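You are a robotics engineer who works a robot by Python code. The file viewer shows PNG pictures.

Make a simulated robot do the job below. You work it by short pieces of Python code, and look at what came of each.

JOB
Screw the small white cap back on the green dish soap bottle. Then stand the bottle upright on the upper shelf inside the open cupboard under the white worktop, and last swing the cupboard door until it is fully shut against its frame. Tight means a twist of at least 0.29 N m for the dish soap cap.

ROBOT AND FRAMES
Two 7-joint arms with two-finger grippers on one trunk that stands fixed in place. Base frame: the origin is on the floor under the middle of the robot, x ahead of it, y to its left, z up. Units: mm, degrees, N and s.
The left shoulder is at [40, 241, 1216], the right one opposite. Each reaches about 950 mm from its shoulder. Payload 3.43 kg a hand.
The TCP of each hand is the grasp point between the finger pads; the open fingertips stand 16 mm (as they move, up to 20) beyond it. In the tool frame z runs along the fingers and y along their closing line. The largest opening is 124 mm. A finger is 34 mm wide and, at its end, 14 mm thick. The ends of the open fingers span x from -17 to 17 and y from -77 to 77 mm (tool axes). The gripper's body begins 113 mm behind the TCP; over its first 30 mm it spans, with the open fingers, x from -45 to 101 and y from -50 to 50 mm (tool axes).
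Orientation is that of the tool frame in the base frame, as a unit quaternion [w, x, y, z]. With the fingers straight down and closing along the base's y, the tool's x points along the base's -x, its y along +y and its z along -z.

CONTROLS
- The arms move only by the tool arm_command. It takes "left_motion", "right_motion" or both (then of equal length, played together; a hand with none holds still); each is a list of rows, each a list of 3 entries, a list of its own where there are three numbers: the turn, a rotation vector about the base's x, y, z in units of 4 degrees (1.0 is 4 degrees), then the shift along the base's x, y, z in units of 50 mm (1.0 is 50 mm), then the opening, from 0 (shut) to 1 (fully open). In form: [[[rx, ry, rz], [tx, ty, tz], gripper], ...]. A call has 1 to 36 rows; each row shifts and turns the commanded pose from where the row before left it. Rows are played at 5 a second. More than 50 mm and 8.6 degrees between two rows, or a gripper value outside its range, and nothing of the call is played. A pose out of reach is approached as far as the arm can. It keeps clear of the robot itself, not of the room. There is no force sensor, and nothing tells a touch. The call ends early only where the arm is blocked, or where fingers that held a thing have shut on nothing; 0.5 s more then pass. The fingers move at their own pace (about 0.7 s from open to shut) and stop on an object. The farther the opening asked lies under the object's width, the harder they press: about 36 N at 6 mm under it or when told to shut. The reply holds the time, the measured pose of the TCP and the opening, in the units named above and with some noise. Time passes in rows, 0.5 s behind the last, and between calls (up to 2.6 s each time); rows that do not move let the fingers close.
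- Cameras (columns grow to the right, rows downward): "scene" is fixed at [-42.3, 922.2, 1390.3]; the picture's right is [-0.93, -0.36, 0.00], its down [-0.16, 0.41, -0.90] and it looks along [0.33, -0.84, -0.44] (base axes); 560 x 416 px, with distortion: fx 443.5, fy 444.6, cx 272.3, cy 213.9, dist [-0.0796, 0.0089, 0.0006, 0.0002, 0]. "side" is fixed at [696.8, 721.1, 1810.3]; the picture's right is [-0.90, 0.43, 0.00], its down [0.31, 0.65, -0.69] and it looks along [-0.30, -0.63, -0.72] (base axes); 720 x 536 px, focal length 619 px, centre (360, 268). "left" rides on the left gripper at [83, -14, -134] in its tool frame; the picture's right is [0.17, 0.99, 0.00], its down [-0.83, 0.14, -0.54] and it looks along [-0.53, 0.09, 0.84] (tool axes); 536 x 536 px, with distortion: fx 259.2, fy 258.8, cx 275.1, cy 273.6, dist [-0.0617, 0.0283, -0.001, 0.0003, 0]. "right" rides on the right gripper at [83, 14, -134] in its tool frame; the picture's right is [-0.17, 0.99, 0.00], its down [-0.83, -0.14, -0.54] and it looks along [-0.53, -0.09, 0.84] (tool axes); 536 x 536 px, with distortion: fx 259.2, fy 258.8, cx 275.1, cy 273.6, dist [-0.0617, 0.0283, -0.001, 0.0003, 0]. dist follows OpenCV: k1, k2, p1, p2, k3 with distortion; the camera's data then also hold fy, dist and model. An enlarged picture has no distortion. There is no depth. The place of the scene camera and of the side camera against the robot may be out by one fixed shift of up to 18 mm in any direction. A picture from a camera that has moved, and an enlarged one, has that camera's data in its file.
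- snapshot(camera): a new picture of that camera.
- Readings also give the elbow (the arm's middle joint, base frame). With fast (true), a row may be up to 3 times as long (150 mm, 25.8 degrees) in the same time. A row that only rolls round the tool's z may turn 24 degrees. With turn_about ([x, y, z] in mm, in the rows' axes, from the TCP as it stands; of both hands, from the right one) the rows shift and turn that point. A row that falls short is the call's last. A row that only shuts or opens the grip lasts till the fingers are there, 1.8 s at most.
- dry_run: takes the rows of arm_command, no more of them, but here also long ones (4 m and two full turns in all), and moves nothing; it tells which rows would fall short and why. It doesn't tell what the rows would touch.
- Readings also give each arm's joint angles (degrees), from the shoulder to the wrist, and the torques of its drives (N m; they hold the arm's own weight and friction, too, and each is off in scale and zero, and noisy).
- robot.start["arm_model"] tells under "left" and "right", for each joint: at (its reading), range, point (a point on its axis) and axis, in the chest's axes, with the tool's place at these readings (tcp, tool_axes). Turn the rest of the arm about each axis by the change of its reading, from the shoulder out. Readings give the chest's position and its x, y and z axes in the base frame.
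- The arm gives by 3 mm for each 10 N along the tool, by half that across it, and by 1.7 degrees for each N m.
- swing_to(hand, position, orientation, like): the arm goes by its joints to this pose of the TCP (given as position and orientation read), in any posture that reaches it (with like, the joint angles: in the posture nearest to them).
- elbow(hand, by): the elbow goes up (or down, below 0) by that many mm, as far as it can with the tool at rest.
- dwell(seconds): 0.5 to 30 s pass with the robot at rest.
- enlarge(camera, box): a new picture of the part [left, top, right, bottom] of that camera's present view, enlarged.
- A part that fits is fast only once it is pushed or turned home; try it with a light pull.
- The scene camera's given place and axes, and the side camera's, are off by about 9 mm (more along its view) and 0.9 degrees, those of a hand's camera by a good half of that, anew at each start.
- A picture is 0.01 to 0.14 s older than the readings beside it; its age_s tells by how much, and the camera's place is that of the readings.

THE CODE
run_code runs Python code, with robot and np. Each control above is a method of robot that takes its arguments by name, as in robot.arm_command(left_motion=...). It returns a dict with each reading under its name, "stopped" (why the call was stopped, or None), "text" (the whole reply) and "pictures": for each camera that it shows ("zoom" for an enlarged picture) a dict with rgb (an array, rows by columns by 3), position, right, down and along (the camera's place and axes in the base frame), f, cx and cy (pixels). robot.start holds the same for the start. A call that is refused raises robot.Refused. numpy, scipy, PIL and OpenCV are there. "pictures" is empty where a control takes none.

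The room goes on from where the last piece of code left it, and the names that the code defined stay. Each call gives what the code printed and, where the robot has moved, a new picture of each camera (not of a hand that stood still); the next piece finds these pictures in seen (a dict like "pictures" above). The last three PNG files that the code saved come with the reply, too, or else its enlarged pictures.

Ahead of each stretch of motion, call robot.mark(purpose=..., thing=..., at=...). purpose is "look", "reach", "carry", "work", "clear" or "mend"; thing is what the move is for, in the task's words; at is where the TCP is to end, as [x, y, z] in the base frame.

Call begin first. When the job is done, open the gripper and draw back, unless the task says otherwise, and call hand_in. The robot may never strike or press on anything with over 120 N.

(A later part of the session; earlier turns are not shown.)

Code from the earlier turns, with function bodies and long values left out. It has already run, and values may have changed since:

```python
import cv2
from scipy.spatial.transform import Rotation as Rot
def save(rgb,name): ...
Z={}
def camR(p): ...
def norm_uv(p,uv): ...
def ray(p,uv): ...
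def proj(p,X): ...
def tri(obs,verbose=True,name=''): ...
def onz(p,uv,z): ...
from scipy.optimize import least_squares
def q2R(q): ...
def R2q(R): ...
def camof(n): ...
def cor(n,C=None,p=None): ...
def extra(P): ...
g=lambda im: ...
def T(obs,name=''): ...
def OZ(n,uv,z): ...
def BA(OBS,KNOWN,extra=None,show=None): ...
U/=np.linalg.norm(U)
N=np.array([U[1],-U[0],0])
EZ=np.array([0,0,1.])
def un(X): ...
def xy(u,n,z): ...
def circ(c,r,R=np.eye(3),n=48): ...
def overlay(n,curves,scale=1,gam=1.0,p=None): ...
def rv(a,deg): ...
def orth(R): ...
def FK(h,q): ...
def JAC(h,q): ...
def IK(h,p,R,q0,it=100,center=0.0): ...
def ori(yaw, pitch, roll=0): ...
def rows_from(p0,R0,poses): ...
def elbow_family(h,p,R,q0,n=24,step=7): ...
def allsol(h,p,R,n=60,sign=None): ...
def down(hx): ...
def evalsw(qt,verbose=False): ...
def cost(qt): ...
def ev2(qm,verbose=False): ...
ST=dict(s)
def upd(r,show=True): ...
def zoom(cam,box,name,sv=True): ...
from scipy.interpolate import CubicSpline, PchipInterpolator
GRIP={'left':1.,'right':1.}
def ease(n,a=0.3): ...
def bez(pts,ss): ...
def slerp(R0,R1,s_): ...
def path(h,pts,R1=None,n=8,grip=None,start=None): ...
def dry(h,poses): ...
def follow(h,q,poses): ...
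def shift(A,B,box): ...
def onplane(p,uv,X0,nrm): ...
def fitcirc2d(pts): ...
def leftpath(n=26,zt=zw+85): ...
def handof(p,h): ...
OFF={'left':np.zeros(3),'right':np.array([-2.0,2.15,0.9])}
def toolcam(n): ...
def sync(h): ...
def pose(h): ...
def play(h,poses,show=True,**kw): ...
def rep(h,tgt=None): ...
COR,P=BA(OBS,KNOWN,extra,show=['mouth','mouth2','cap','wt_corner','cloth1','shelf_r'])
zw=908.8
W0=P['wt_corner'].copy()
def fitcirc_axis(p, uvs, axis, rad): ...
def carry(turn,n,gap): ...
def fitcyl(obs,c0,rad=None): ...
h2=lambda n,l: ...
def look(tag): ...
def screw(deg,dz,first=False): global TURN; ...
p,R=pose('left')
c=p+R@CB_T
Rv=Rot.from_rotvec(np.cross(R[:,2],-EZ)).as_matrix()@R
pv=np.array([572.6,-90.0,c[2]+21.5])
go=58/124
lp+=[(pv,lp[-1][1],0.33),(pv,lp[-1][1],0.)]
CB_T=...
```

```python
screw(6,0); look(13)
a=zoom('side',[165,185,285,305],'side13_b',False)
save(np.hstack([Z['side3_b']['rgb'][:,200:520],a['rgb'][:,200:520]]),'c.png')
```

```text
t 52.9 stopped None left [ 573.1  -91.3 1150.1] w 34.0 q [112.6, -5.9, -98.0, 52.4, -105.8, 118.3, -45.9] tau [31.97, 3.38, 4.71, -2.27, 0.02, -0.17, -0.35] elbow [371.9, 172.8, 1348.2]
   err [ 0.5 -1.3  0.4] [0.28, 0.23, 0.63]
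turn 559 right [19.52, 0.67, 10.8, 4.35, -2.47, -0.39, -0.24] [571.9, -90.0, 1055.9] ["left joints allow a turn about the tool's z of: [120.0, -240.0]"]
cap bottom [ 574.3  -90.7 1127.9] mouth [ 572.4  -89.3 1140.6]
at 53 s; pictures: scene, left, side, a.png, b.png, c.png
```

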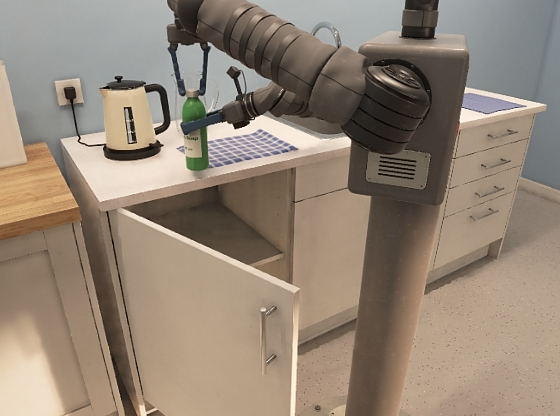

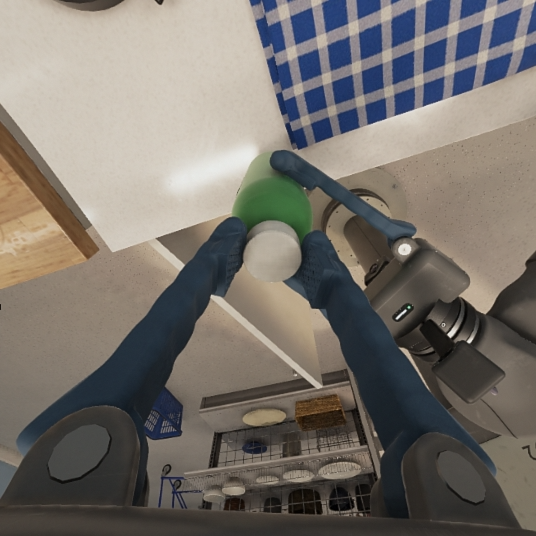

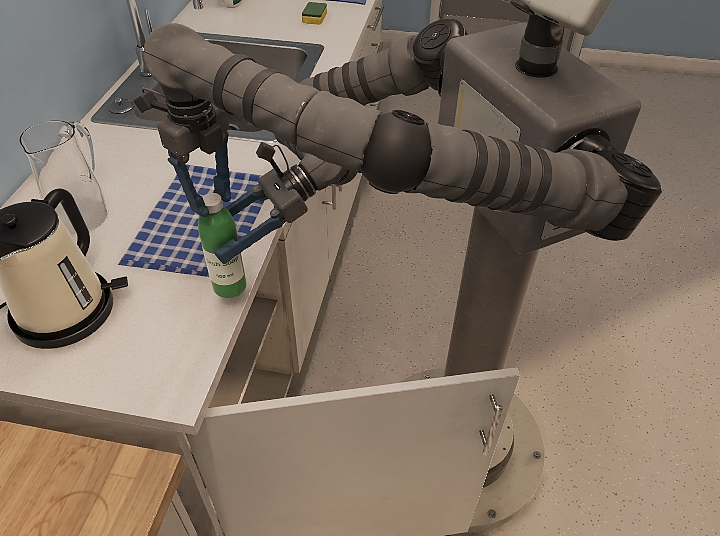

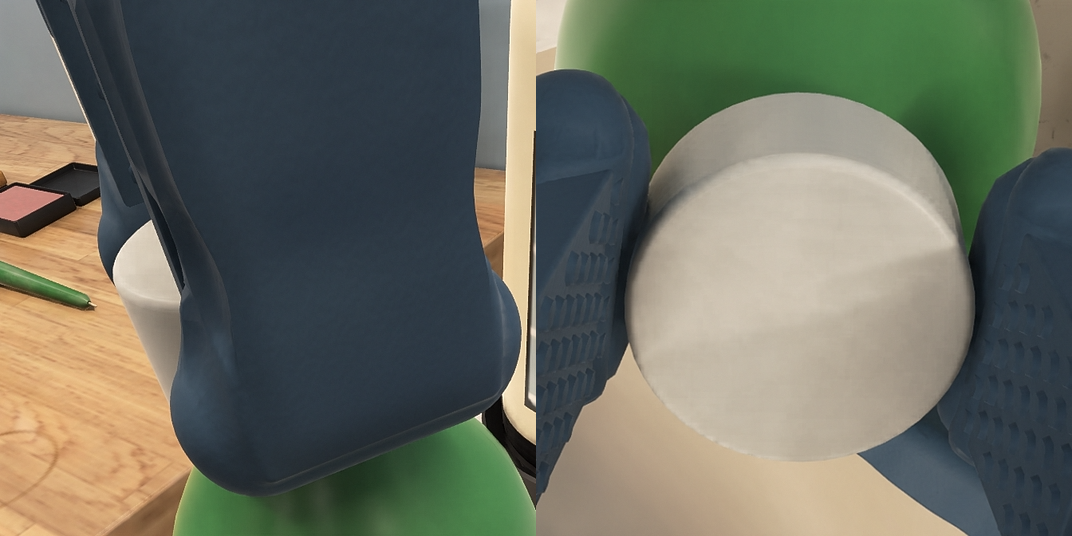

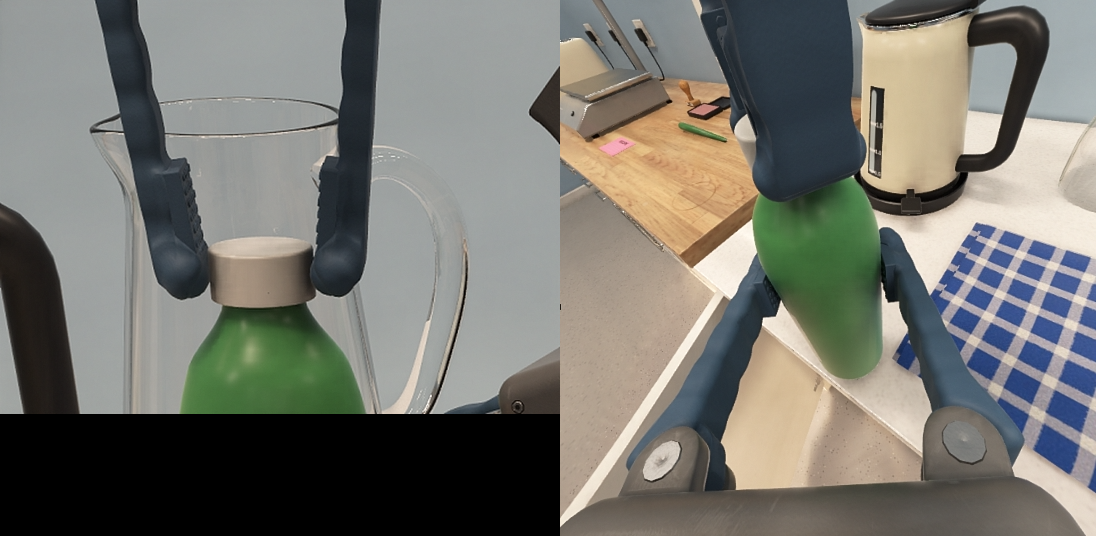

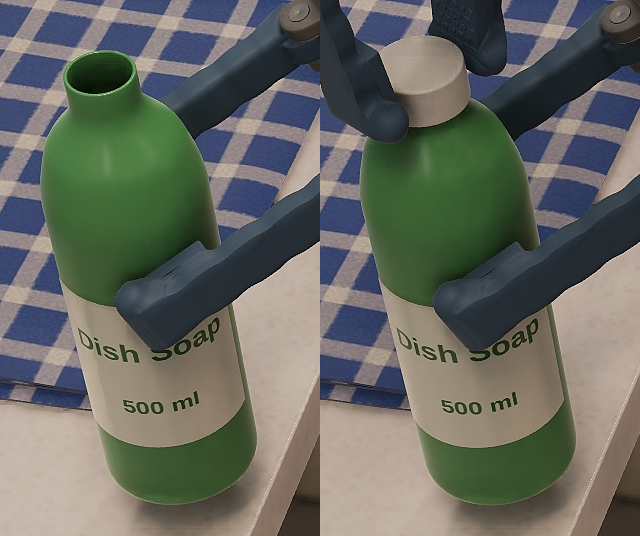

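```python
R_ref=handof(Z['right3'],'right')[1]
for n in['right3_m','right6_m','right7_m','right8_m','right9_m','right10_m','right11_m','right12_m','right13_m']:
    p_,R_=handof(Z[n],'right'); print(n,p_,np.round(np.degrees(Rot.from_matrix(R_@R_ref.T).as_rotvec()),2).tolist())
# image-based: worktop-plane features between the unloaded view and now
now=robot.snapshot(camera='right')['pictures']['right']; Z['right13']=now
A=cv2.cvtColor(Z['right3']['rgb'].astype(np.uint8),cv2.COLOR_RGB2GRAY);B=cv2.cvtColor(now['rgb'].astype(np.uint8),cv2.COLOR_RGB2GRAY)
mask=np.zeros_like(A); mask[235:370,450:530]=255; mask[75:160,10:135]=255; mask[185:215,330:410]=255; mask[235:270,105:150]=255
f0=cv2.goodFeaturesToTrack(A,150,0.03,5,mask=mask); f1,st,er=cv2.calcOpticalFlowPyrLK(A,B,f0,None,winSize=(13,13))
ok=st[:,0]==1; X=np.array([OZ('right3',uv+.5,zw+4) for uv in f0[ok,0]]); pc=cor('right3'); P0=handof(Z['right3'],'right')[0]
def f(x):
    dR=Rot.from_rotvec(np.radians(x[:3])).as_matrix(); q=dict(pc); q['position']=P0+x[3:]+dR@(pc['position']-P0)
    for k in('right','down','along'): q[k]=dR@pc[k]
    return (proj(q,X)-(f1[ok,0]+.5)).ravel()
sol=least_squares(f,np.zeros(6),loss='soft_l1',f_scale=0.3); print(len(X),np.round(sol.x,2).tolist(),np.median(np.abs(sol.fun)))
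```

```text
right3_m [ 571.6  -90.  1057.4] [0.0, 0.0, 0.0]
right6_m [ 571.9  -90.3 1057.3] [-0.04, -0.01, -0.02]
right7_m [ 572.3  -88.6 1053.3] [0.1, -0.0, 0.06]
right8_m [ 571.7  -88.4 1055.9] [0.03, 0.05, -0.08]
right9_m [ 572.   -89.7 1055.4] [0.05, 0.09, -0.02]
right10_m [ 572.5  -90.  1056.2] [0.1, -0.08, -0.02]
right11_m [ 572.5  -89.9 1056.1] [0.04, -0.02, -0.0]
right12_m [ 571.4  -89.5 1056.7] [-0.02, -0.06, -0.95]
right13_m [ 572.2  -88.9 1056.1] [0.04, -0.03, -0.71]
86 [-0.14, -0.24, -0.68, -0.41, -0.11, -1.35] 0.2013982437901518
at 53 s; pictures: none, as the robot has not moved
```

```python
def spheres(h,q,w=60):
    p,R,pts,ax=FK(h,q); S=[]
    ua=(pts[2]-pts[1]);ua/=np.linalg.norm(ua); fa=pts[5]-pts[4];fa/=np.linalg.norm(fa)
    for d,r_ in[(110,56),(160,52),(210,50),(260,48),(300,46)]: S.append((*(pts[1]+ua*d),r_))
    for d in(-15,15): S.append((*(pts[3]+d*ax[3]),44))
    for d,r_ in[(275,44),(230,44),(180,42),(130,40),(80,40),(40,42),(0,46)]: S.append((*(pts[5]-fa*d),r_))
    for v,r_ in[((0,0,-205),42),((0,0,-170),38),((0,27,-135),33),((0,-27,-135),33),((-28,0,-135),27),((50,0,-145),20),((86,0,-140),28)]: S.append((*(p+R@v),r_))
    for sg in(-1,1):
        for t in(0,.33,.66,1): S.append((*(p+R@[0,sg*(42*(1-t)+(w/2+5)*t),-95*(1-t)+6*t]),15))
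    return np.array(S)
qRn=np.array(ST['right_joint angles']); qLn=np.array(ST['left_joint angles'])
a=zoom('side',[190,0,480,270],'side13_a',False); pc=cor('side13_a'); Rc_=camR(pc)
save(overlay('side13_a',[circ(x[:3]+OFF['right'],x[3],Rc_) for x in spheres('right',qRn)],1.5,0.7),'a.png')
Z['scene13']=robot.snapshot(camera='scene')['pictures']['scene']
def box(x0,x1,y0,y1,z0,z1): return [[(x0,y0,z),(x1,y0,z),(x1,y1,z),(x0,y1,z),(x0,y0,z)] for z in(z0,z1)]+[[(x,y,z0),(x,y,z1)] for x in(x0,x1) for y in(y0,y1)]
cv=box(-75,105,-125,125,1020,1310)+[circ([0,0,z],66) for z in(200,500,900)]
Z['side13']=robot.snapshot(camera='side')['pictures']['side']
save(overlay('scene13',cv,1.5),'b.png');save(overlay('side13',cv,1.3),'c.png')
```

```text
at 53 s; pictures: a.png, b.png, c.png
```

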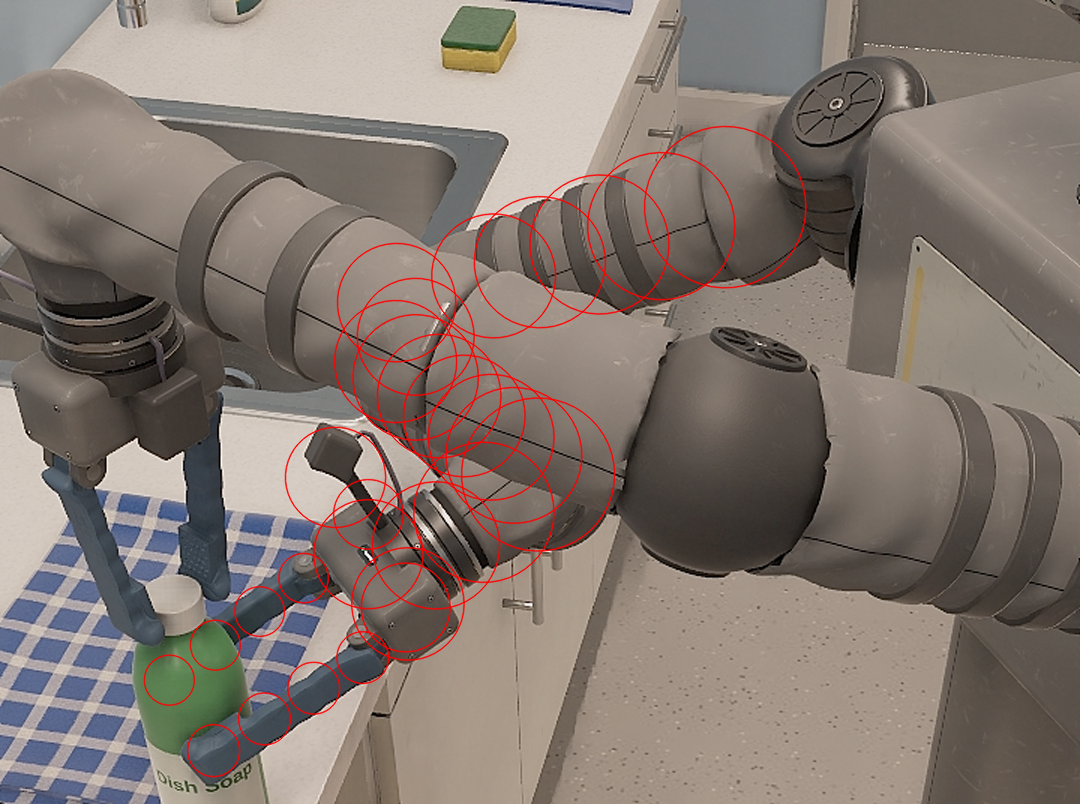

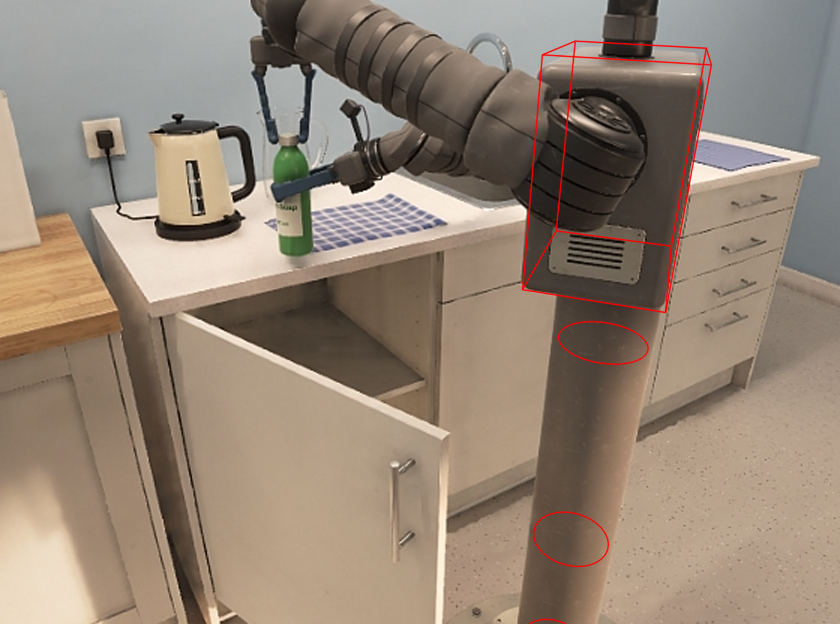

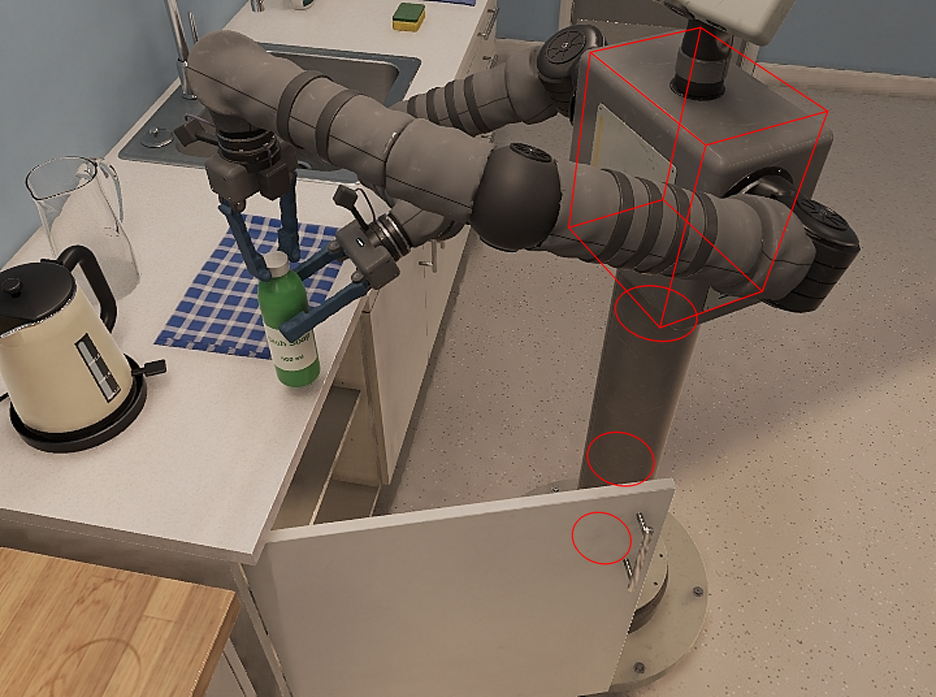

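```python
zs=523.3
def sdbox(X,lo,hi):
    d=np.maximum(np.array(lo)-X,X-np.array(hi)); return np.linalg.norm(np.maximum(d,0),axis=1)+np.minimum(d.max(1),0)
def UN(X): return np.stack([(X-W0)@U,(X-W0)@N,X[:,2]],1)
HG=xy(-20.5,42,0); tip=P['door_tip_out']; A0=np.degrees(np.arctan2(-(tip-HG)@N,-(tip-HG)@U)); print('door angle',A0,HG,np.linalg.norm((tip-HG)[:2]))
def doorax(a): a=np.radians(a); return -U*np.cos(a)-N*np.sin(a), U*np.sin(a)-N*np.cos(a)   # along, outward
def clear(S,ang,skip=5):
    X=S[:,:3];r_=S[:,3];Y=UN(X); al,ou=doorax(ang); D=np.stack([(X-HG)@al,(X-HG)@ou,X[:,2]],1)
    d={'top':sdbox(Y,[-2000,0,880],[0,650,910])-r_,'cab':np.minimum(sdbox(Y,[-2000,42,0],[-600,650,880]),sdbox(Y,[-40,58,0],[-20,650,880]))-r_,
       'shelf':sdbox(Y,[-600,73,505],[-40,604,zs])-r_,'door':sdbox(D,[0,-17,140],[600,0,877])-r_,'handle':sdbox(D,[545,0,680],[565,48,842])-r_,
       'body':np.minimum(sdbox(X,[-90,-130,1015],[100,130,1300]),np.linalg.norm(X[:,:2],axis=1)-75)-r_}
    d['body'][:2]=999
    return d
def JFK(h,q):
    p,R,pts,ax=FK(h,q); return p,R,pts,ax
def stepIK(h,q,p,R):
    q,e=IK(h,p,R,q,it=4); return q,e
S0,RS0=pose('right')
def rpath(x,n=18,ss=None):
    u1,n1,u2,n2,uf,h1,h2_,hf=x
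    ss=np.arange(1,n+1)/n if ss is None else ss
    a=xy(u1,n1,1040);b=xy(u2,n2,690);c=xy(uf,160,zs+126+20)
    Lk=np.array([S0,S0+(xy(u1,n1,1060)-S0)*.75,a+(b-a)*.13,a+(b-a)*.5,a+(b-a)*.88,xy(u2,n2,c[2]+3)+(c-xy(u2,n2,c[2]+3))*.3,c]); t=np.concatenate([[0],np.cumsum(np.linalg.norm(np.diff(Lk,axis=0),axis=1))]); t/=t[-1]
    pp=PchipInterpolator(t,UN(Lk))(ss); hh=PchipInterpolator([0,t[2],t[4],1],[6,h1,h2_,hf])(ss)
    return [(xy(*p_),ori(h_,20,0),0.) for p_,h_ in zip(pp,hh)]
def evalpath(h,q,poses,angs=None,verbose=False,w=60):
    m=[];qs=[]
    for i,(p_,R_,_) in enumerate(poses):
        q,e=IK(h,p_,R_,q,it=5); d=clear(spheres(h,q,w),A0 if angs is None else angs[i]); mm_={k:v.min() for k,v in d.items()}; m.append(min(mm_.values()));qs.append(q)
        if verbose: print(un(p_).round(),q.round(),round(e),'el',un(FK(h,q)[2][3]).round(),{k:(int(v),int(d[k].argmin())) for k,v in mm_.items() if v<70})
    return np.array(m),np.array(qs)
for x in([-270,-70,-290,-75,-330,0,-15,-30],[-210,-70,-210,-75,-300,8,-5,-25],[-250,-70,-250,-75,-300,20,10,-15]):
    print(x); evalpath('right',qRn,rpath(x),verbose=True)
```

```text
door angle 69.63364676993797 [733.6 116.5   0. ] 599.208165407561
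[-270, -70, -290, -75, -330, 0, -15, -30]
[-277.   -9. 1059.] [  55.   29.  -71.  135.   39. -123.  -66.] 0 el [-676.   14. 1033.] {'top': (66, 5)}
[-273.  -41. 1059.] [  52.   22.  -70.  136.   41. -135.  -63.] 0 el [-644.  -10. 1007.] {'top': (42, 5)}
[-273.  -61. 1038.] [  48.   19.  -73.  135.   37. -139.  -60.] 0 el [-634.  -29.  985.] {'top': (30, 5)}
[-273.  -71.  995.] [  46.   19.  -79.  132.   30. -137.  -56.] 0 el [-641.  -39.  972.] {'top': (25, 5)}
[-274.  -71.  958.] [  44.   20.  -83.  128.   26. -134.  -53.] 0 el [-647.  -44.  964.] {'top': (24, 5)}
[-276.  -72.  921.] [  43.   20.  -87.  124.   21. -132.  -49.] 0 el [-652.  -51.  956.] {'top': (26, 5)}
[-279.  -72.  883.] [  41.   19.  -90.  119.   18. -131.  -46.] 0 el [-655.  -61.  946.] {'top': (25, 6)}
[-281.  -73.  845.] [  39.   18.  -92.  113.   15. -129.  -42.] 0 el [-655.  -72.  937.] {'top': (28, 6)}
[-283.  -74.  805.] [  37.   17.  -94.  106.   12. -127.  -38.] 0 el [-653.  -85.  927.] {'top': (36, 6)}
[-285.  -74.  766.] [  35.   15.  -95.   99.   10. -125.  -35.] 0 el [-648. -100.  918.] {'top': (47, 6)}
[-287.  -74.  733.] [  33.   12.  -96.   92.    8. -123.  -31.] 0 el [-642. -114.  910.] {'top': (61, 6)}
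[-292.  -58.  702.] [  33.   11.  -97.   85.    7. -119.  -29.] 0 el [-638. -119.  908.] {'top': (65, 6)}
[-299.  -23.  676.] [  35.   12.  -98.   79.    7. -114.  -27.] 0 el [-634. -112.  913.] {'top': (59, 6)}
[-305.   10.  671.] [  36.   13.  -97.   76.    7. -111.  -27.] 0 el [-634. -102.  920.] {'top': (50, 6)}
[-311.   44.  670.] [  38.   14.  -97.   74.    8. -108.  -27.] 0 el [-634.  -91.  928.] {'top': (42, 6)}
[-317.   80.  670.] [  40.   14.  -97.   71.    9. -104.  -27.] 0 el [-633.  -80.  936.] {'top': (27, 7)}
[-323.  119.  669.] [  42.   15.  -97.   67.   10. -100.  -28.] 0 el [-629.  -70.  946.] {'top': (11, 7), 'cab': (56, 7)}
[-330.  160.  669.] [ 45.  15. -97.  61.  10. -95. -29.] 0 el [-622.  -62.  955.] {'top': (-2, 7), 'cab': (45, 7)}
[-210, -70, -210, -75, -300, 8, -5, -25]
[-256.   -3. 1059.] [  58.   29.  -72.  132.   38. -116.  -70.] 0 el [-672.   20. 1045.] {}
[-235.  -33. 1059.] [  57.   23.  -73.  131.   38. -122.  -68.] 0 el [-637.    5. 1032.] {'top': (65, 5)}
[-221.  -54. 1050.] [  56.   19.  -74.  129.   36. -124.  -67.] 0 el [-616.   -8. 1022.] {'top': (56, 5)}
[-211.  -69. 1007.] [  54.   18.  -80.  126.   30. -120.  -65.] 0 el [-614.  -18. 1008.] {'top': (45, 5)}
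[-210.  -71.  969.] [  52.   19.  -85.  123.   24. -116.  -62.] 0 el [-622.  -22. 1000.] {'top': (38, 5)}
[-210.  -72.  930.] [  51.   18.  -88.  119.   19. -113.  -60.] 0 el [-626.  -29.  989.] {'top': (32, 28)}
[-210.  -72.  890.] [  48.   17.  -91.  114.   14. -112.  -56.] 0 el [-626.  -40.  976.] {'top': (28, 5)}
[-210.  -73.  850.] [  46.   16.  -93.  108.   10. -110.  -53.] 0 el [-624.  -54.  963.] {'top': (30, 5)}
[-210.  -73.  808.] [  43.   14.  -95.  100.    7. -109.  -49.] 0 el [-619.  -71.  949.] {'top': (35, 6)}
[-210.  -74.  768.] [  41.   11.  -97.   93.    4. -107.  -45.] 0 el [-611.  -90.  936.] {'top': (45, 6), 'door': (69, 24)}
[-210.  -74.  733.] [  39.    8.  -97.   85.    2. -106.  -42.] 0 el [-602. -109.  926.] {'top': (59, 6), 'door': (69, 24)}
[-216.  -58.  701.] [  38.    7.  -98.   78.    0. -103.  -38.] 0 el [-599. -118.  922.] {'top': (67, 6)}
[-230.  -22.  676.] [ 38.   7. -99.  72.  -0. -98. -36.] 0 el [-602. -113.  924.] {'top': (63, 6)}
[-243.   12.  671.] [ 39.   9. -98.  70.   0. -97. -35.] 0 el [-607. -104.  928.] {'top': (55, 6)}
[-256.   45.  670.] [ 40.  10. -97.  68.   1. -95. -34.] 0 el [-611.  -95.  933.] {'top': (43, 7)}
[-270.   81.  670.] [ 41.  12. -96.  66.   2. -93. -34.] 0 el [-614.  -85.  939.] {'top': (29, 7)}
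[-285.  119.  669.] [ 43.  13. -95.  63.   3. -91. -34.] 0 el [-616.  -76.  945.] {'top': (15, 7), 'cab': (62, 7)}
[-300.  160.  669.] [ 44.  13. -95.  59.   4. -88. -34.] 0 el [-615.  -69.  952.] {'top': (2, 7), 'cab': (51, 7)}
[-250, -70, -250, -75, -300, 20, 10, -15]
[-269.   -8. 1059.] [  58.   34.  -73.  136.   37. -110.  -73.] 0 el [-699.   28. 1055.] {}
[-260.  -39. 1059.] [  58.   32.  -74.  137.   36. -109.  -74.] 0 el [-688.   25. 1052.] {}
[-253.  -59. 1041.] [  57.   32.  -77.  137.   32. -105.  -75.] 0 el [-688.   22. 1045.] {}
[-250.  -71.  997.] [  54.   32.  -83.  135.   23. -100.  -75.] 0 el [-696.   13. 1028.] {'top': (61, 5)}
[-250.  -71.  961.] [ 52.  32. -86. 132.  15. -96. -74.] 0 el [-704.    6. 1016.] {'top': (47, 28)}
[-250.  -72.  923.] [ 49.  32. -89. 128.   9. -93. -71.] 0 el [-708.   -3. 1002.] {'top': (26, 28)}
[-250.  -72.  884.] [ 47.  31. -92. 123.   3. -91. -69.] 0 el [-709.  -14.  988.] {'top': (21, 7)}
[-250.  -73.  846.] [ 44.  29. -94. 118.  -2. -89. -66.] 0 el [-707.  -26.  973.] {'top': (13, 7), 'cab': (64, 7)}
[-250.  -73.  806.] [ 41.  27. -95. 112.  -7. -88. -62.] 0 el [-703.  -41.  957.] {'top': (15, 7), 'cab': (65, 7)}
[-250.  -74.  767.] [ 38.  25. -96. 105. -11. -87. -58.] 0 el [-697.  -57.  943.] {'top': (19, 6)}
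[-250.  -74.  733.] [ 36.  22. -97.  98. -14. -87. -54.] 0 el [-689.  -73.  930.] {'top': (26, 6)}
[-253.  -59.  702.] [ 35.  21. -97.  91. -16. -85. -50.] 0 el [-684.  -82.  923.] {'top': (32, 6)}
[-261.  -23.  676.] [ 35.  21. -97.  85. -18. -81. -47.] 0 el [-682.  -82.  924.] {'top': (31, 6)}
[-268.   10.  671.] [ 36.  21. -95.  81. -17. -80. -45.] 0 el [-682.  -78.  927.] {'top': (29, 6)}
[-275.   44.  670.] [ 36.  21. -94.  79. -15. -80. -45.] 0 el [-680.  -73.  931.] {'top': (23, 7), 'cab': (65, 7)}
[-283.   80.  670.] [ 37.  21. -92.  75. -14. -79. -44.] 0 el [-677.  -70.  934.] {'top': (14, 7), 'cab': (56, 7)}
[-291.  119.  669.] [ 38.  21. -90.  71. -12. -78. -43.] 0 el [-670.  -66.  938.] {'top': (6, 7), 'cab': (48, 7)}
[-300.  160.  669.] [ 40.  20. -88.  65. -10. -76. -43.] 0 el [-659.  -63.  943.] {'top': (-2, 7), 'cab': (40, 7)}
at 53 s; pictures: none, as the robot has not moved
```

```python
def elbow_sim(h,q,by):
    p,R,pts,_=FK(h,q); z0=pts[3][2]; q=q.copy()
    for i in range(200):
        v=np.linalg.svd(JAC(h,q))[2][-1]; z=FK(h,q)[2][3][2]; dz=FK(h,q+v)[2][3][2]-z
        if abs(z-z0)>=abs(by) or abs(dz)<0.05: break
        q,e=IK(h,p,R,q+v*np.sign(dz*by))
    return q
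def down_path(n=15,u1=-245,u2=-300,h1=-3,h2_=-30,z2=690):
    Lk=np.array([un(S0),[u1-12,-38,1062],[u1,-72,1015],[u1-3,-78,900],[(u1+u2)/2,-70,780],[u2,-30,z2]]); t=np.concatenate([[0],np.cumsum(np.linalg.norm(np.diff(Lk,axis=0),axis=1))]); t/=t[-1]
    ss=ease(n,0.3); pp=PchipInterpolator(t,Lk)(ss); hh=PchipInterpolator([0,t[2],t[3],1],[6,h1,h1-10,h2_])(ss)
    return [(xy(*p_),ori(h_,20,0),0.) for p_,h_ in zip(pp,hh)]
dp=down_path(); m_,qs=evalpath('right',qRn,dp,verbose=True)
for by in(-35,-50):
    q=elbow_sim('right',qs[-1],by); print('elbow',by,q)
    ip=path('right',[xy(-330,60,668),xy(-360,165,672),xy(-360,165,650)],ori(-33,20,0),n=7,start=dp[-1][:2])
    m_,q2=evalpath('right',q,ip,verbose=True)
op=path('right',[xy(-368,40,655),xy(-375,-20,660)],n=4,start=ip[-1][:2])
op+=path('right',[xy(-385,-90,660),xy(-720,-90,560)],ori(-50,55,0),n=8,start=op[-1][:2])
print('out');m_,q3=evalpath('right',q2[-1],op,verbose=True,w=95)
for a in(0,15,30,45,60): print(a,{k:int(v.min()) for k,v in clear(spheres('right',q3[-1],95),a).items()})
```

```text
[-280.   27. 1058.] [  58.   35.  -71.  133.   37. -112.  -71.] 0 el [-708.   29. 1057.] {}
[-272.    6. 1061.] [  57.   30.  -71.  134.   39. -120.  -68.] 0 el [-681.   19. 1042.] {}
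[-262.  -23. 1062.] [  54.   23.  -70.  133.   41. -131.  -64.] 0 el [-643.   -2. 1019.] {'top': (52, 5)}
[-252.  -52. 1055.] [  50.   16.  -70.  131.   40. -141.  -60.] 0 el [-609.  -33.  992.] {'top': (37, 5)}
[-245.  -72. 1015.] [  46.   12.  -75.  127.   34. -142.  -56.] 0 el [-601.  -57.  969.] {'top': (38, 5)}
[-245.  -75.  976.] [  44.   12.  -79.  122.   29. -142.  -51.] 0 el [-604.  -70.  955.] {'top': (38, 6)}
[-247.  -77.  935.] [  41.   11.  -82.  117.   25. -141.  -47.] 0 el [-607.  -85.  942.] {'top': (41, 6)}
[-248.  -78.  893.] [  39.   10.  -84.  110.   21. -140.  -43.] 0 el [-608.  -98.  931.] {'top': (44, 28)}
[-254.  -77.  853.] [  36.    9.  -86.  104.   19. -138.  -38.] 0 el [-612. -111.  921.] {'top': (51, 28)}
[-264.  -74.  813.] [  34.    8.  -87.   98.   16. -136.  -34.] 0 el [-616. -122.  913.] {'top': (68, 6)}
[-274.  -69.  774.] [  32.    8.  -88.   92.   14. -134.  -30.] 0 el [-617. -134.  906.] {}
[-283.  -58.  740.] [  31.    7.  -89.   85.   13. -131.  -27.] 0 el [-617. -140.  903.] {}
[-292.  -44.  713.] [  31.    6.  -89.   80.   13. -128.  -25.] 0 el [-615. -142.  902.] {}
[-298.  -34.  696.] [  31.    6.  -90.   76.   12. -126.  -23.] 0 el [-614. -143.  902.] {}
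[-300.  -30.  690.] [  31.    6.  -90.   75.   12. -125.  -23.] 0 el [-613. -144.  902.] {}
elbow -35 [  16.3    2.9  -66.9   74.7  -18.9 -107.8  -44.3]
[-304.  -17.  687.] [  17.    4.  -67.   74.  -19. -107.  -44.] 0 el [-647. -208.  868.] {}
[-315.   15.  681.] [  19.    6.  -66.   74.  -18. -104.  -44.] 0 el [-654. -190.  872.] {}
[-326.   51.  676.] [  21.    9.  -66.   72.  -17. -100.  -45.] 0 el [-660. -170.  878.] {'top': (62, 20)}
[-337.   88.  672.] [ 23.  11. -66.  70. -16. -96. -45.] 0 el [-664. -151.  885.] {'top': (52, 20)}
[-348.  125.  667.] [ 26.  13. -66.  67. -15. -92. -45.] 0 el [-666. -133.  894.] {'top': (56, 20)}
[-357.  156.  659.] [ 28.  14. -66.  63. -15. -88. -44.] 0 el [-663. -120.  901.] {'top': (58, 7)}
[-360.  165.  650.] [ 29.  14. -67.  59. -16. -85. -43.] 0 el [-657. -119.  903.] {'top': (55, 7)}
elbow -50 [  5.3  -4.1 -48.5  74.7 -43.2 -90.8 -58.7]
[-304.  -17.  687.] [  6.  -3. -48.  74. -43. -90. -59.] 0 el [-651. -280.  855.] {'body': (50, 2)}
[-315.   15.  681.] [  8.  -1. -47.  74. -41. -87. -59.] 0 el [-656. -262.  856.] {'body': (58, 2)}
[-326.   51.  676.] [ 10.   2. -45.  72. -40. -85. -59.] 0 el [-661. -241.  858.] {'top': (62, 20), 'body': (67, 2)}
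[-337.   88.  672.] [ 12.   4. -44.  70. -38. -82. -60.] 0 el [-664. -219.  862.] {'top': (52, 20)}
[-348.  125.  667.] [ 15.   6. -43.  67. -37. -78. -59.] 0 el [-664. -198.  868.] {'top': (56, 20)}
[-357.  156.  659.] [ 18.   7. -43.  63. -37. -75. -58.] 0 el [-661. -180.  874.] {'top': (63, 20)}
[-360.  165.  650.] [ 19.   7. -43.  59. -38. -73. -57.] 0 el [-655. -175.  877.] {}
out
[-362.  131.  651.] [ 15.   7. -43.  64. -38. -77. -57.] 0 el [-668. -196.  868.] {}
[-366.   72.  654.] [  9.   5. -44.  72. -40. -83. -57.] 0 el [-684. -232.  857.] {}
[-372.   13.  658.] [  3.   4. -46.  77. -42. -88. -55.] 0 el [-698. -269.  850.] {}
[-375.  -20.  660.] [ -0.   3. -47.  79. -44. -90. -55.] 0 el [-704. -290.  849.] {}
[-383.  -37.  658.] [ -3.   2. -46.  82. -43. -91. -55.] 0 el [-711. -303.  848.] {'body': (69, 2)}
[-424.  -61.  647.] [ -9.   4. -45.  88. -41. -92. -56.] 0 el [-746. -324.  849.] {'body': (62, 9)}
[-481.  -75.  631.] [-15.   9. -42.  95. -36. -91. -56.] 0 el [-791. -339.  856.] {'body': (64, 10)}
[-538.  -83.  614.] [-20.  13. -38. 101. -31. -89. -57.] 0 el [-835. -346.  869.] {}
[-596.  -87.  597.] [-25.  18. -34. 105. -24. -87. -57.] 0 el [-876. -347.  885.] {}
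[-654.  -89.  580.] [-30.  24. -30. 107. -17. -83. -57.] 0 el [-915. -341.  906.] {}
[-702.  -90.  565.] [-33.  28. -26. 108. -11. -79. -57.] 0 el [-945. -332.  925.] {}
[-720.  -90.  560.] [-34.  30. -25. 108.  -8. -78. -57.] 0 el [-955. -327.  933.] {}
0 {'top': 157, 'cab': 101, 'shelf': 151, 'door': 111, 'handle': 133, 'body': 164}
15 {'top': 157, 'cab': 101, 'shelf': 151, 'door': 49, 'handle': 87, 'body': 164}
30 {'top': 157, 'cab': 101, 'shelf': 151, 'door': 93, 'handle': 132, 'body': 164}
45 {'top': 157, 'cab': 101, 'shelf': 151, 'door': 225, 'handle': 251, 'body': 164}
60 {'top': 157, 'cab': 101, 'shelf': 151, 'door': 380, 'handle': 397, 'body': 164}
at 53 s; pictures: none, as the robot has not moved
```

```python
def doorposes(r_,z,h0,p0,h1,p1,roll,angs,off=0):
    out=[]
    for a in angs:
        t=np.clip(1-a/A0,-.2,1.05); R=ori(h0+(h1-h0)*t,p0+(p1-p0)*t,roll); al,ou=doorax(a)
        tips=np.array([[x,y,12] for x in(-10,10) for y in(-7,7)])@R.T   # tip bulges, radius 7.5
        k=np.argmin(tips@ou); out.append((HG+al*r_+EZ*z+ou*(7.5+off-tips[k]@ou),R,0.))
    return out
pL0,RL0=pose('left'); print(np.degrees(np.arctan2(RL0[1,0],RL0[0,0])))
angs=np.linspace(A0,0,8)
for prm in[(420,740,-75,55,-45,42,0),(450,740,-60,60,-36,45,0),(450,740,-60,60,-30,45,-90)]:
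    dps=doorposes(*prm,angs); al,ou=doorax(A0)
    wait=np.array([520,150,1190.]); ap=path('left',[pL0+[0,0,80],wait],down(-60-0*prm[6]),n=5)
    ap+=path('left',[dps[0][0]+ou*110+[20,0,280],dps[0][0]+ou*70+[0,0,30],dps[0][0]+ou*15],dps[0][1],n=8,start=ap[-1][:2])
    print(prm); evalpath('left',qLn,ap+dps,[A0]*len(ap)+list(angs),True,w=-10)
```

```text
-64.6430550804517
(420, 740, -75, 55, -45, 42, 0)
[-274.   26. 1180.] [ 115.   -4.  -98.   53. -105.  121.  -48.] 0 el [-183. -290. 1367.] {}
[-233.  -21. 1202.] [ 118.    6.  -97.   66. -105.  122.  -45.] 0 el [-131. -334. 1385.] {}
[-187.  -74. 1202.] [ 119.   18.  -97.   78. -105.  121.  -43.] 0 el [ -81. -385. 1387.] {}
[-142. -125. 1195.] [ 120.   28.  -98.   87. -106.  121.  -43.] 0 el [ -42. -438. 1381.] {}
[-121. -150. 1190.] [ 120.   33.  -98.   91. -106.  121.  -44.] 0 el [ -27. -465. 1376.] {}
[-113. -170. 1174.] [ 119.   38.  -97.   97. -106.  119.  -42.] 0 el [ -10. -491. 1360.] {}
[ -94. -222. 1128.] [ 114.   51.  -95.  109. -106.  111.  -40.] 0 el [  19. -559. 1317.] {}
[ -78. -276. 1063.] [ 107.   66.  -95.  121. -107.  101.  -41.] 0 el [  27. -642. 1265.] {}
[ -70. -321.  989.] [  98.   78.  -97.  127. -107.   87.  -45.] 0 el [  12. -714. 1226.] {}
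[ -72. -353.  909.] [  88.   85. -103.  128. -106.   69.  -50.] 0 el [  -7. -757. 1206.] {}
[ -86. -370.  825.] [  78.   85. -110.  124. -101.   48.  -55.] 0 el [  -9. -761. 1193.] {'door': (64, 24)}
[-112. -371.  759.] [  70.   80. -115.  119.  -95.   31.  -58.] 0 el [   0. -737. 1172.] {'door': (40, 24), 'handle': (55, 25)}
[-130. -365.  740.] [  67.   77. -116.  118.  -95.   26.  -57.] 0 el [   5. -723. 1160.] {'door': (21, 24), 'handle': (42, 16)}
[-144. -360.  740.] [  67.   76. -117.  119. -101.   25.  -49.] 0 el [   7. -716. 1157.] {'door': (6, 24), 'handle': (35, 16)}
[-212. -333.  740.] [  56.   71. -109.  126. -141.   26.   -7.] 2 el [   6. -695. 1124.] {'door': (5, 24), 'handle': (43, 16)}
[-273. -294.  740.] [  43.   62.  -98.  130. -164.   38.   12.] 5 el [  -6. -665. 1067.] {'door': (5, 24), 'handle': (50, 16)}
[-328. -245.  740.] [  35.   50.  -89.  130. -164.   52.   17.] 63 el [ -35. -626. 1004.] {'door': (11, 24), 'handle': (38, 25)}
[-373. -188.  740.] [  34.   38.  -87.  126. -164.   63.   20.] 104 el [ -70. -571.  960.] {'door': (31, 24), 'handle': (36, 27)}
[-407. -123.  740.] [  37.   27.  -88.  119. -164.   68.   26.] 131 el [-100. -507.  944.] {'door': (46, 20), 'handle': (36, 24)}
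[-430.  -54.  740.] [  42.   17.  -91.  109. -164.   68.   33.] 141 el [-128. -440.  950.] {'door': (56, 20), 'handle': (55, 24)}
[-440.   18.  740.] [  49.    7.  -95.   96. -164.   64.   43.] 132 el [-157. -377.  972.] {'top': (19, 20), 'door': (60, 20)}
(450, 740, -60, 60, -36, 45, 0)
[-274.   26. 1180.] [ 115.   -4.  -98.   53. -105.  121.  -48.] 0 el [-183. -290. 1367.] {}
[-233.  -21. 1202.] [ 118.    6.  -97.   66. -105.  122.  -45.] 0 el [-131. -334. 1385.] {}
[-187.  -74. 1202.] [ 119.   18.  -97.   78. -105.  121.  -43.] 0 el [ -81. -385. 1387.] {}
[-142. -125. 1195.] [ 120.   28.  -98.   87. -106.  121.  -43.] 0 el [ -42. -438. 1381.] {}
[-121. -150. 1190.] [ 120.   33.  -98.   91. -106.  121.  -44.] 0 el [ -27. -465. 1376.] {}
[-114. -172. 1175.] [ 119.   38.  -97.   97. -106.  119.  -41.] 0 el [ -10. -491. 1361.] {}
[ -99. -228. 1130.] [ 115.   51.  -95.  111. -107.  112.  -36.] 0 el [  18. -561. 1320.] {}
[ -85. -289. 1067.] [ 109.   66.  -95.  124. -109.  103.  -34.] 0 el [  26. -647. 1269.] {}
[ -79. -339.  993.] [ 100.   80.  -98.  133. -112.   90.  -34.] 0 el [   8. -726. 1228.] {}
[ -82. -376.  912.] [  90.   89. -105.  135. -115.   71.  -34.] 0 el [ -18. -779. 1208.] {}
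[ -97. -397.  827.] [  80.   90. -115.  133. -120.   49.  -29.] 0 el [ -25. -788. 1198.] {'door': (63, 26)}
[-123. -399.  760.] [  72.   84. -122.  128. -131.   31.  -14.] 0 el [ -10. -761. 1181.] {'door': (39, 24), 'handle': (20, 25)}
[-142. -393.  740.] [  68.   81. -122.  127. -142.   27.   -2.] 0 el [  -3. -744. 1169.] {'door': (16, 20), 'handle': (2, 16)}
[-156. -388.  740.] [  66.   79. -120.  129. -148.   29.    4.] 0 el [  -1. -737. 1163.] {'door': (5, 20), 'handle': (-1, 16)}
[-227. -358.  740.] [  51.   71. -109.  136. -164.   42.   26.] 51 el [   1. -704. 1115.] {'door': (0, 24), 'handle': (-7, 16)}
[-293. -317.  740.] [  43.   59. -103.  139. -164.   60.   34.] 119 el [  -9. -655. 1056.] {'door': (13, 20), 'handle': (-18, 26)}
[-351. -265.  740.] [  44.   46. -103.  139. -164.   75.   38.] 171 el [ -29. -582. 1009.] {'door': (31, 20), 'handle': (9, 24), 'body': (60, 13)}
[-399. -203.  740.] [  50.   31. -107.  135. -164.   84.   45.] 198 el [ -56. -486.  997.] {'door': (54, 20), 'handle': (51, 20), 'body': (59, 13)}
[-435. -134.  740.] [  59.   16. -112.  125. -164.   86.   56.] 190 el [ -95. -390. 1020.] {'door': (67, 20), 'handle': (64, 20)}
[-460.  -59.  740.] [  67.    2. -117.  109. -164.   80.   68.] 150 el [-147. -315. 1056.] {'door': (62, 20)}
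[-470.   19.  740.] [  72.  -10. -123.   90. -164.   69.   82.] 92 el [-209. -267. 1091.] {'top': (6, 20), 'door': (47, 20)}
(450, 740, -60, 60, -30, 45, -90)
[-274.   26. 1180.] [ 115.   -4.  -98.   53. -105.  121.  -48.] 0 el [-183. -290. 1367.] {}
[-233.  -21. 1202.] [ 118.    6.  -97.   66. -105.  122.  -45.] 0 el [-131. -334. 1385.] {}
[-187.  -74. 1202.] [ 119.   18.  -97.   78. -105.  121.  -43.] 0 el [ -81. -385. 1387.] {}
[-142. -125. 1195.] [ 120.   28.  -98.   87. -106.  121.  -43.] 0 el [ -42. -438. 1381.] {}
[-121. -150. 1190.] [ 120.   33.  -98.   91. -106.  121.  -44.] 0 el [ -27. -465. 1376.] {}
[-114. -172. 1175.] [ 119.   38.  -97.   96. -106.  120.  -37.] 0 el [ -11. -489. 1360.] {}
[ -98. -228. 1130.] [ 113.   51.  -94.  108. -106.  115.  -23.] 0 el [  19. -556. 1315.] {}
[ -85. -289. 1067.] [ 105.   65.  -93.  120. -106.  106.   -9.] 0 el [  28. -640. 1262.] {}
[ -79. -339.  993.] [  96.   79.  -94.  128. -106.   92.    4.] 0 el [  11. -718. 1223.] {}
[ -82. -376.  912.] [  85.   88.  -99.  131. -108.   73.   18.] 0 el [ -14. -772. 1207.] {}
[ -97. -397.  827.] [  75.   90. -108.  130. -112.   50.   37.] 0 el [ -23. -785. 1198.] {'door': (64, 24)}
[-123. -399.  760.] [  67.   85. -115.  128. -126.   31.   67.] 0 el [ -11. -763. 1179.] {'door': (40, 24), 'handle': (33, 18)}
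[-141. -393.  740.] [  62.   81. -115.  127. -141.   28.   86.] 0 el [  -6. -748. 1165.] {'door': (20, 24), 'handle': (7, 18)}
[-155. -388.  740.] [  60.   80. -114.  129. -147.   30.   91.] 0 el [  -4. -742. 1159.] {'door': (5, 24), 'handle': (3, 18)}
[-227. -358.  740.] [  46.   71. -104.  136. -164.   44.  115.] 50 el [  -3. -711. 1110.] {'door': (0, 24), 'handle': (-2, 18)}
[-293. -317.  740.] [  39.   59.  -99.  139. -164.   62.  123.] 123 el [ -14. -662. 1048.] {'door': (12, 24), 'handle': (-11, 23)}
[-351. -264.  740.] [  41.   45. -100.  140. -164.   78.  128.] 181 el [ -35. -589. 1001.] {'door': (58, 24), 'handle': (11, 27), 'body': (55, 13)}
[-399. -202.  740.] [  49.   30. -105.  136. -164.   88.  136.] 213 el [ -61. -487.  992.] {'handle': (53, 25), 'body': (52, 13)}
[-436. -133.  740.] [  60.   14. -112.  125. -164.   91.  148.] 203 el [-101. -381. 1022.] {'body': (69, 13)}
[-460.  -58.  740.] [  68.   -1. -119.  109. -164.   85.  163.] 155 el [-161. -301. 1067.] {}
[-470.   20.  740.] [  74.  -15. -126.   88. -164.   73.  172.] 79 el [-230. -255. 1102.] {'top': (52, 16), 'door': (52, 24)}
at 53 s; pictures: none, as the robot has not moved
```

```python
for prm in[(340,760,-72,45,-45,35,0),(340,760,-72,45,-45,35,180)]:
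    dps=doorposes(*prm,angs); al,ou=doorax(A0)
    print(prm)
    for q in allsol('left',dps[0][0],dps[0][1],30,-1): print('   ',q.round(),un(FK('left',q)[2][3]).round())
    q0,e=IK('left',dps[0][0],dps[0][1],[30,60,-80,115,20,-40,-150 if prm[6]==0 else 30]); print(e)
    evalpath('left',q0,dps,list(angs),True,w=-10)
```

```text
(340, 760, -72, 45, -45, 35, 0)
    [  76.   69. -123.  109.  136.  -18.  104.] [  21. -669. 1160.]
    [ 50.  72. -92. 109. 118. -28. 121.] [   4. -702. 1122.]
    [ 14.  66. -46. 109. 108. -45. 133.] [ -35. -736. 1058.]
    [ -8.  29.   3. 109. 100. -97. 145.] [-195. -706.  896.]
    [   6.  -10.   36.  109.  110. -164.  163.] [-330. -511.  856.]
    [  80.  -21.  128.  109.  -14. -125.   50.] [-217. -251. 1134.]
    [  91.  -10.  144.  109.  -36. -103.   30.] [-151. -271. 1196.]
148.41462607577108
[-116. -285.  760.] [  -7.   23.    8.  109.  100. -106. -172.] 145 el [-220. -685.  879.] {'door': (5, 24), 'handle': (53, 9)}
[-171. -264.  760.] [ -10.   15.    8.  116.   92. -106. -172.] 132 el [-275. -672.  862.] {'door': (14, 24)}
[-221. -233.  760.] [ -13.    8.    3.  120.   81. -100. -172.] 125 el [-319. -663.  856.] {'door': (14, 24)}
[-266. -194.  760.] [ -14.    8.   -8.  122.   68.  -87. -172.] 113 el [-328. -663.  856.] {'door': (11, 24)}
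[-303. -148.  760.] [  -7.   16.  -26.  119.   53.  -69. -172.] 71 el [-272. -656.  859.] {'door': (6, 24)}
[-332.  -96.  760.] [   2.   17.  -40.  113.   40.  -61. -172.] 10 el [-242. -610.  860.] {'door': (3, 24)}
[-351.  -40.  760.] [   5.    8.  -41.  106.   31.  -60. -171.] 0 el [-277. -561.  854.] {'door': (3, 24)}
[-360.   18.  760.] [   9.   -1.  -40.   96.   24.  -56. -170.] 0 el [-306. -511.  858.] {'top': (18, 20), 'door': (4, 24), 'body': (58, 2)}
(340, 760, -72, 45, -45, 35, 180)
    [  88.   65. -140.  109.  164.  -13. -103.] [  29. -641. 1185.]
    [  82.   67. -131.  109.  146.  -15.  -86.] [  25. -657. 1172.]
    [  70.   70. -115.  109.  129.  -20.  -70.] [  17. -678. 1150.]
    [  57.   71. -100.  109.  121.  -25.  -62.] [   8. -695. 1131.]
    [ -5.  50. -15. 109. 102. -69. -40.] [-106. -746.  973.]
    [ -7.  39.  -5. 109. 101. -84. -37.] [-152. -731.  929.]
    [ -8.  30.   3. 109. 100. -97. -35.] [-193. -707.  897.]
    [  -4.   11.   17.  109.  101. -123.  -30.] [-265. -635.  857.]
    [   6.  -10.   36.  109.  110. -164.  -17.] [-330. -511.  856.]
6.441184813806244e-05
[-116. -285.  760.] [  66.   71. -110.  109.  126.  -22.  -67.] 0 el [  14. -684. 1144.] {'door': (5, 24)}
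[-171. -264.  760.] [  91.   56. -147.  117.  102.    9.  -45.] 9 el [  33. -588. 1192.] {'door': (2, 24)}
[-221. -233.  760.] [  90.   45. -147.  121.  127.   26.  -70.] 47 el [  26. -519. 1190.] {'door': (-15, 24)}
[-266. -194.  760.] [  87.   35. -147.  121.  135.   39.  -77.] 6 el [   7. -459. 1171.] {'door': (1, 24)}
[-303. -148.  760.] [  84.   26. -144.  119.  141.   48.  -79.] 0 el [ -21. -405. 1156.] {'door': (4, 24)}
[-332.  -96.  760.] [  82.   17. -140.  113.  147.   53.  -79.] 0 el [ -54. -361. 1145.] {'door': (3, 24)}
[-351.  -40.  760.] [  81.   10. -136.  105.  153.   55.  -78.] 0 el [ -88. -327. 1137.] {'door': (3, 24)}
[-360.   18.  760.] [  80.    4. -133.   96.  159.   53.  -77.] 0 el [-120. -303. 1129.] {'top': (50, 18), 'door': (4, 24)}
at 53 s; pictures: none, as the robot has not moved
```

```python
for prm in[(380,740,-112,50,-88,30,0),(350,720,-106,55,-80,35,0)]:
    dps=doorposes(*prm,angs); al,ou=doorax(A0)
    wait=np.array([540,170,1170.]); ap=path('left',[pL0+[0,0,80],wait],down(-85),n=4)
    ap+=path('left',[dps[0][0]+ou*110+[20,0,280],dps[0][0]+ou*70+[0,0,30],dps[0][0]+ou*15],dps[0][1],n=7,start=ap[-1][:2])
    print(prm); evalpath('left',qLn,ap+dps,[A0]*len(ap)+list(angs),True,w=-10)
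```

```text
(380, 740, -112, 50, -88, 30, 0)
[-261.   15. 1188.] [ 116.   -1.  -98.   56. -105.  121.  -52.] 0 el [-169. -301. 1374.] {}
[-195.  -48. 1194.] [ 118.   13.  -98.   72. -104.  120.  -57.] 0 el [ -98. -363. 1383.] {}
[-130. -110. 1181.] [ 119.   27. -100.   84. -105.  119.  -65.] 0 el [ -44. -430. 1376.] {}
[ -93. -145. 1170.] [ 120.   34. -102.   89. -106.  118.  -71.] 0 el [ -22. -469. 1368.] {}
[ -84. -170. 1150.] [ 118.   40. -101.   95. -105.  115.  -71.] 0 el [  -3. -499. 1350.] {}
[ -65. -226. 1093.] [ 111.   53.  -99.  105. -103.  108.  -74.] 0 el [  24. -570. 1300.] {}
[ -54. -277. 1016.] [ 102.   65.  -99.  111. -100.   98.  -81.] 0 el [  29. -637. 1249.] {}
[ -55. -312.  930.] [  91.   72. -102.  111.  -95.   85.  -91.] 0 el [  24. -676. 1213.] {}
[ -68. -332.  841.] [  80.   71. -104.  106.  -87.   73. -104.] 0 el [  22. -677. 1182.] {'door': (67, 24)}
[ -96. -334.  764.] [  69.   66. -106.   98.  -77.   65. -116.] 0 el [  22. -650. 1145.] {'door': (41, 24)}
[-117. -328.  740.] [  66.   63. -105.   95.  -74.   62. -120.] 0 el [  20. -635. 1127.] {'door': (19, 24)}
[-131. -322.  740.] [  65.   62. -106.   97.  -75.   60. -117.] 0 el [  20. -631. 1125.] {'door': (4, 24)}
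[-191. -298.  740.] [  63.   59. -105.  103.  -75.   51. -105.] 0 el [  18. -619. 1111.] {'door': (5, 24)}
[-247. -264.  740.] [  61.   54. -105.  106.  -76.   42.  -93.] 0 el [  13. -591. 1093.] {'door': (5, 24)}
[-297. -220.  740.] [  60.   47. -105.  105.  -78.   34.  -82.] 0 el [   3. -552. 1072.] {'door': (5, 24)}
[-338. -168.  740.] [  59.   39. -104.  102.  -79.   28.  -73.] 0 el [ -14. -509. 1052.] {'door': (5, 24)}
[-370. -110.  740.] [  57.   31. -102.   95.  -78.   25.  -68.] 0 el [ -40. -467. 1032.] {'door': (5, 24)}
[-391.  -47.  740.] [ 55.  23. -97.  85. -75.  25. -70.] 0 el [ -73. -430. 1011.] {'top': (59, 20), 'door': (4, 24)}
[-400.   19.  740.] [ 52.  14. -91.  72. -71.  28. -77.] 0 el [-115. -397.  991.] {'top': (1, 20), 'door': (4, 24)}
(350, 720, -106, 55, -80, 35, 0)
[-261.   15. 1188.] [ 116.   -1.  -98.   56. -105.  121.  -52.] 0 el [-169. -301. 1374.] {}
[-195.  -48. 1194.] [ 118.   13.  -98.   72. -104.  120.  -57.] 0 el [ -98. -363. 1383.] {}
[-130. -110. 1181.] [ 119.   27. -100.   84. -105.  119.  -65.] 0 el [ -44. -430. 1376.] {}
[ -93. -145. 1170.] [ 120.   34. -102.   89. -106.  118.  -71.] 0 el [ -22. -469. 1368.] {}
[ -82. -167. 1147.] [ 117.   39. -101.   94. -105.  115.  -71.] 0 el [  -4. -496. 1349.] {}
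[ -61. -215. 1083.] [ 110.   52. -100.  104. -104.  107.  -72.] 0 el [  24. -560. 1298.] {}
[ -48. -258. 1002.] [ 101.   63. -100.  109. -103.   95.  -77.] 0 el [  32. -619. 1247.] {}
[ -47. -289.  913.] [  89.   68. -101.  109.  -98.   82.  -85.] 0 el [  29. -653. 1208.] {}
[ -59. -305.  822.] [  78.   68. -103.  104.  -91.   69.  -94.] 0 el [  26. -655. 1173.] {'door': (66, 24)}
[ -86. -306.  745.] [  67.   63. -103.   96.  -83.   59. -105.] 0 el [  22. -633. 1133.] {'door': (41, 24)}
[-107. -299.  720.] [  63.   60. -103.   94.  -80.   56. -107.] 0 el [  19. -620. 1115.] {'door': (19, 24)}
[-121. -294.  720.] [  63.   59. -103.   96.  -81.   55. -104.] 0 el [  19. -616. 1114.] {'door': (4, 24)}
[-177. -272.  720.] [  61.   57. -103.  101.  -83.   47.  -91.] 0 el [  15. -605. 1101.] {'door': (4, 24)}
[-228. -241.  720.] [  60.   52. -103.  104.  -86.   39.  -78.] 0 el [  10. -581. 1084.] {'door': (5, 24)}
[-274. -201.  720.] [  59.   46. -103.  104.  -91.   33.  -65.] 0 el [  -0. -547. 1066.] {'door': (5, 24)}
[-312. -153.  720.] [  58.   39. -103.  101.  -95.   27.  -53.] 0 el [ -16. -509. 1048.] {'door': (5, 24)}
[-341. -100.  720.] [  57.   32. -101.   95.  -98.   24.  -45.] 0 el [ -39. -471. 1030.] {'door': (5, 24)}
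[-361.  -42.  720.] [ 55.  24. -98.  87. -97.  22. -43.] 0 el [ -68. -436. 1013.] {'top': (53, 20), 'door': (5, 24)}
[-370.   18.  720.] [ 53.  16. -94.  75. -90.  21. -50.] 0 el [-104. -404.  997.] {'top': (2, 20), 'door': (5, 24)}
at 53 s; pictures: none, as the robot has not moved
```

```python
wait=np.array([525,190,1165.])
lp=[(pL0,RL0,60/124)]; GRIP['left']=60/124
lp+=path('left',[pL0+[0,0,70],pL0+[-5,50,75],wait],down(-85),n=11)
for x in lp[:6]: print(x[0]-pL0)
if dry('left',lp):
    robot.mark(purpose='clear',thing='small white cap',at=wait.tolist())
    r=play('left',lp)
    sync('right'); print(pose('right')[0])
    a=zoom('right',[140,45,310,215],'right14_m',False); b=zoom('scene',[160,60,230,110],'scene14_m',False)
    save(np.hstack([a['rgb'],np.pad(b['rgb'],((0,122),(0,0),(0,0)))]),'a.png')
```

```text
[0. 0. 0.]
[-0.   0.3  8.8]
[-0.7  6.1 32.4]
[-4.5 32.5 52.9]
[-10.3  69.3  56.5]
[-16.5 106.3  53.3]
dry: every row is in reach
t 56.3 stopped None left [ 523.5  189.1 1167. ] w 59.5 q [119.7, 37.7, -101.2, 93.6, -106.4, 118.5, -70.3] tau [29.02, -3.2, 6.45, -2.87, -0.07, 0.06, -0.04] elbow [310.7, 442.1, 1362.7]
   err [-1.5 -0.9  2. ] [0.16, 0.01, -0.22]
[ 572.   -88.4 1056.3]
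at 56 s; pictures: scene, left, side, a.png
```

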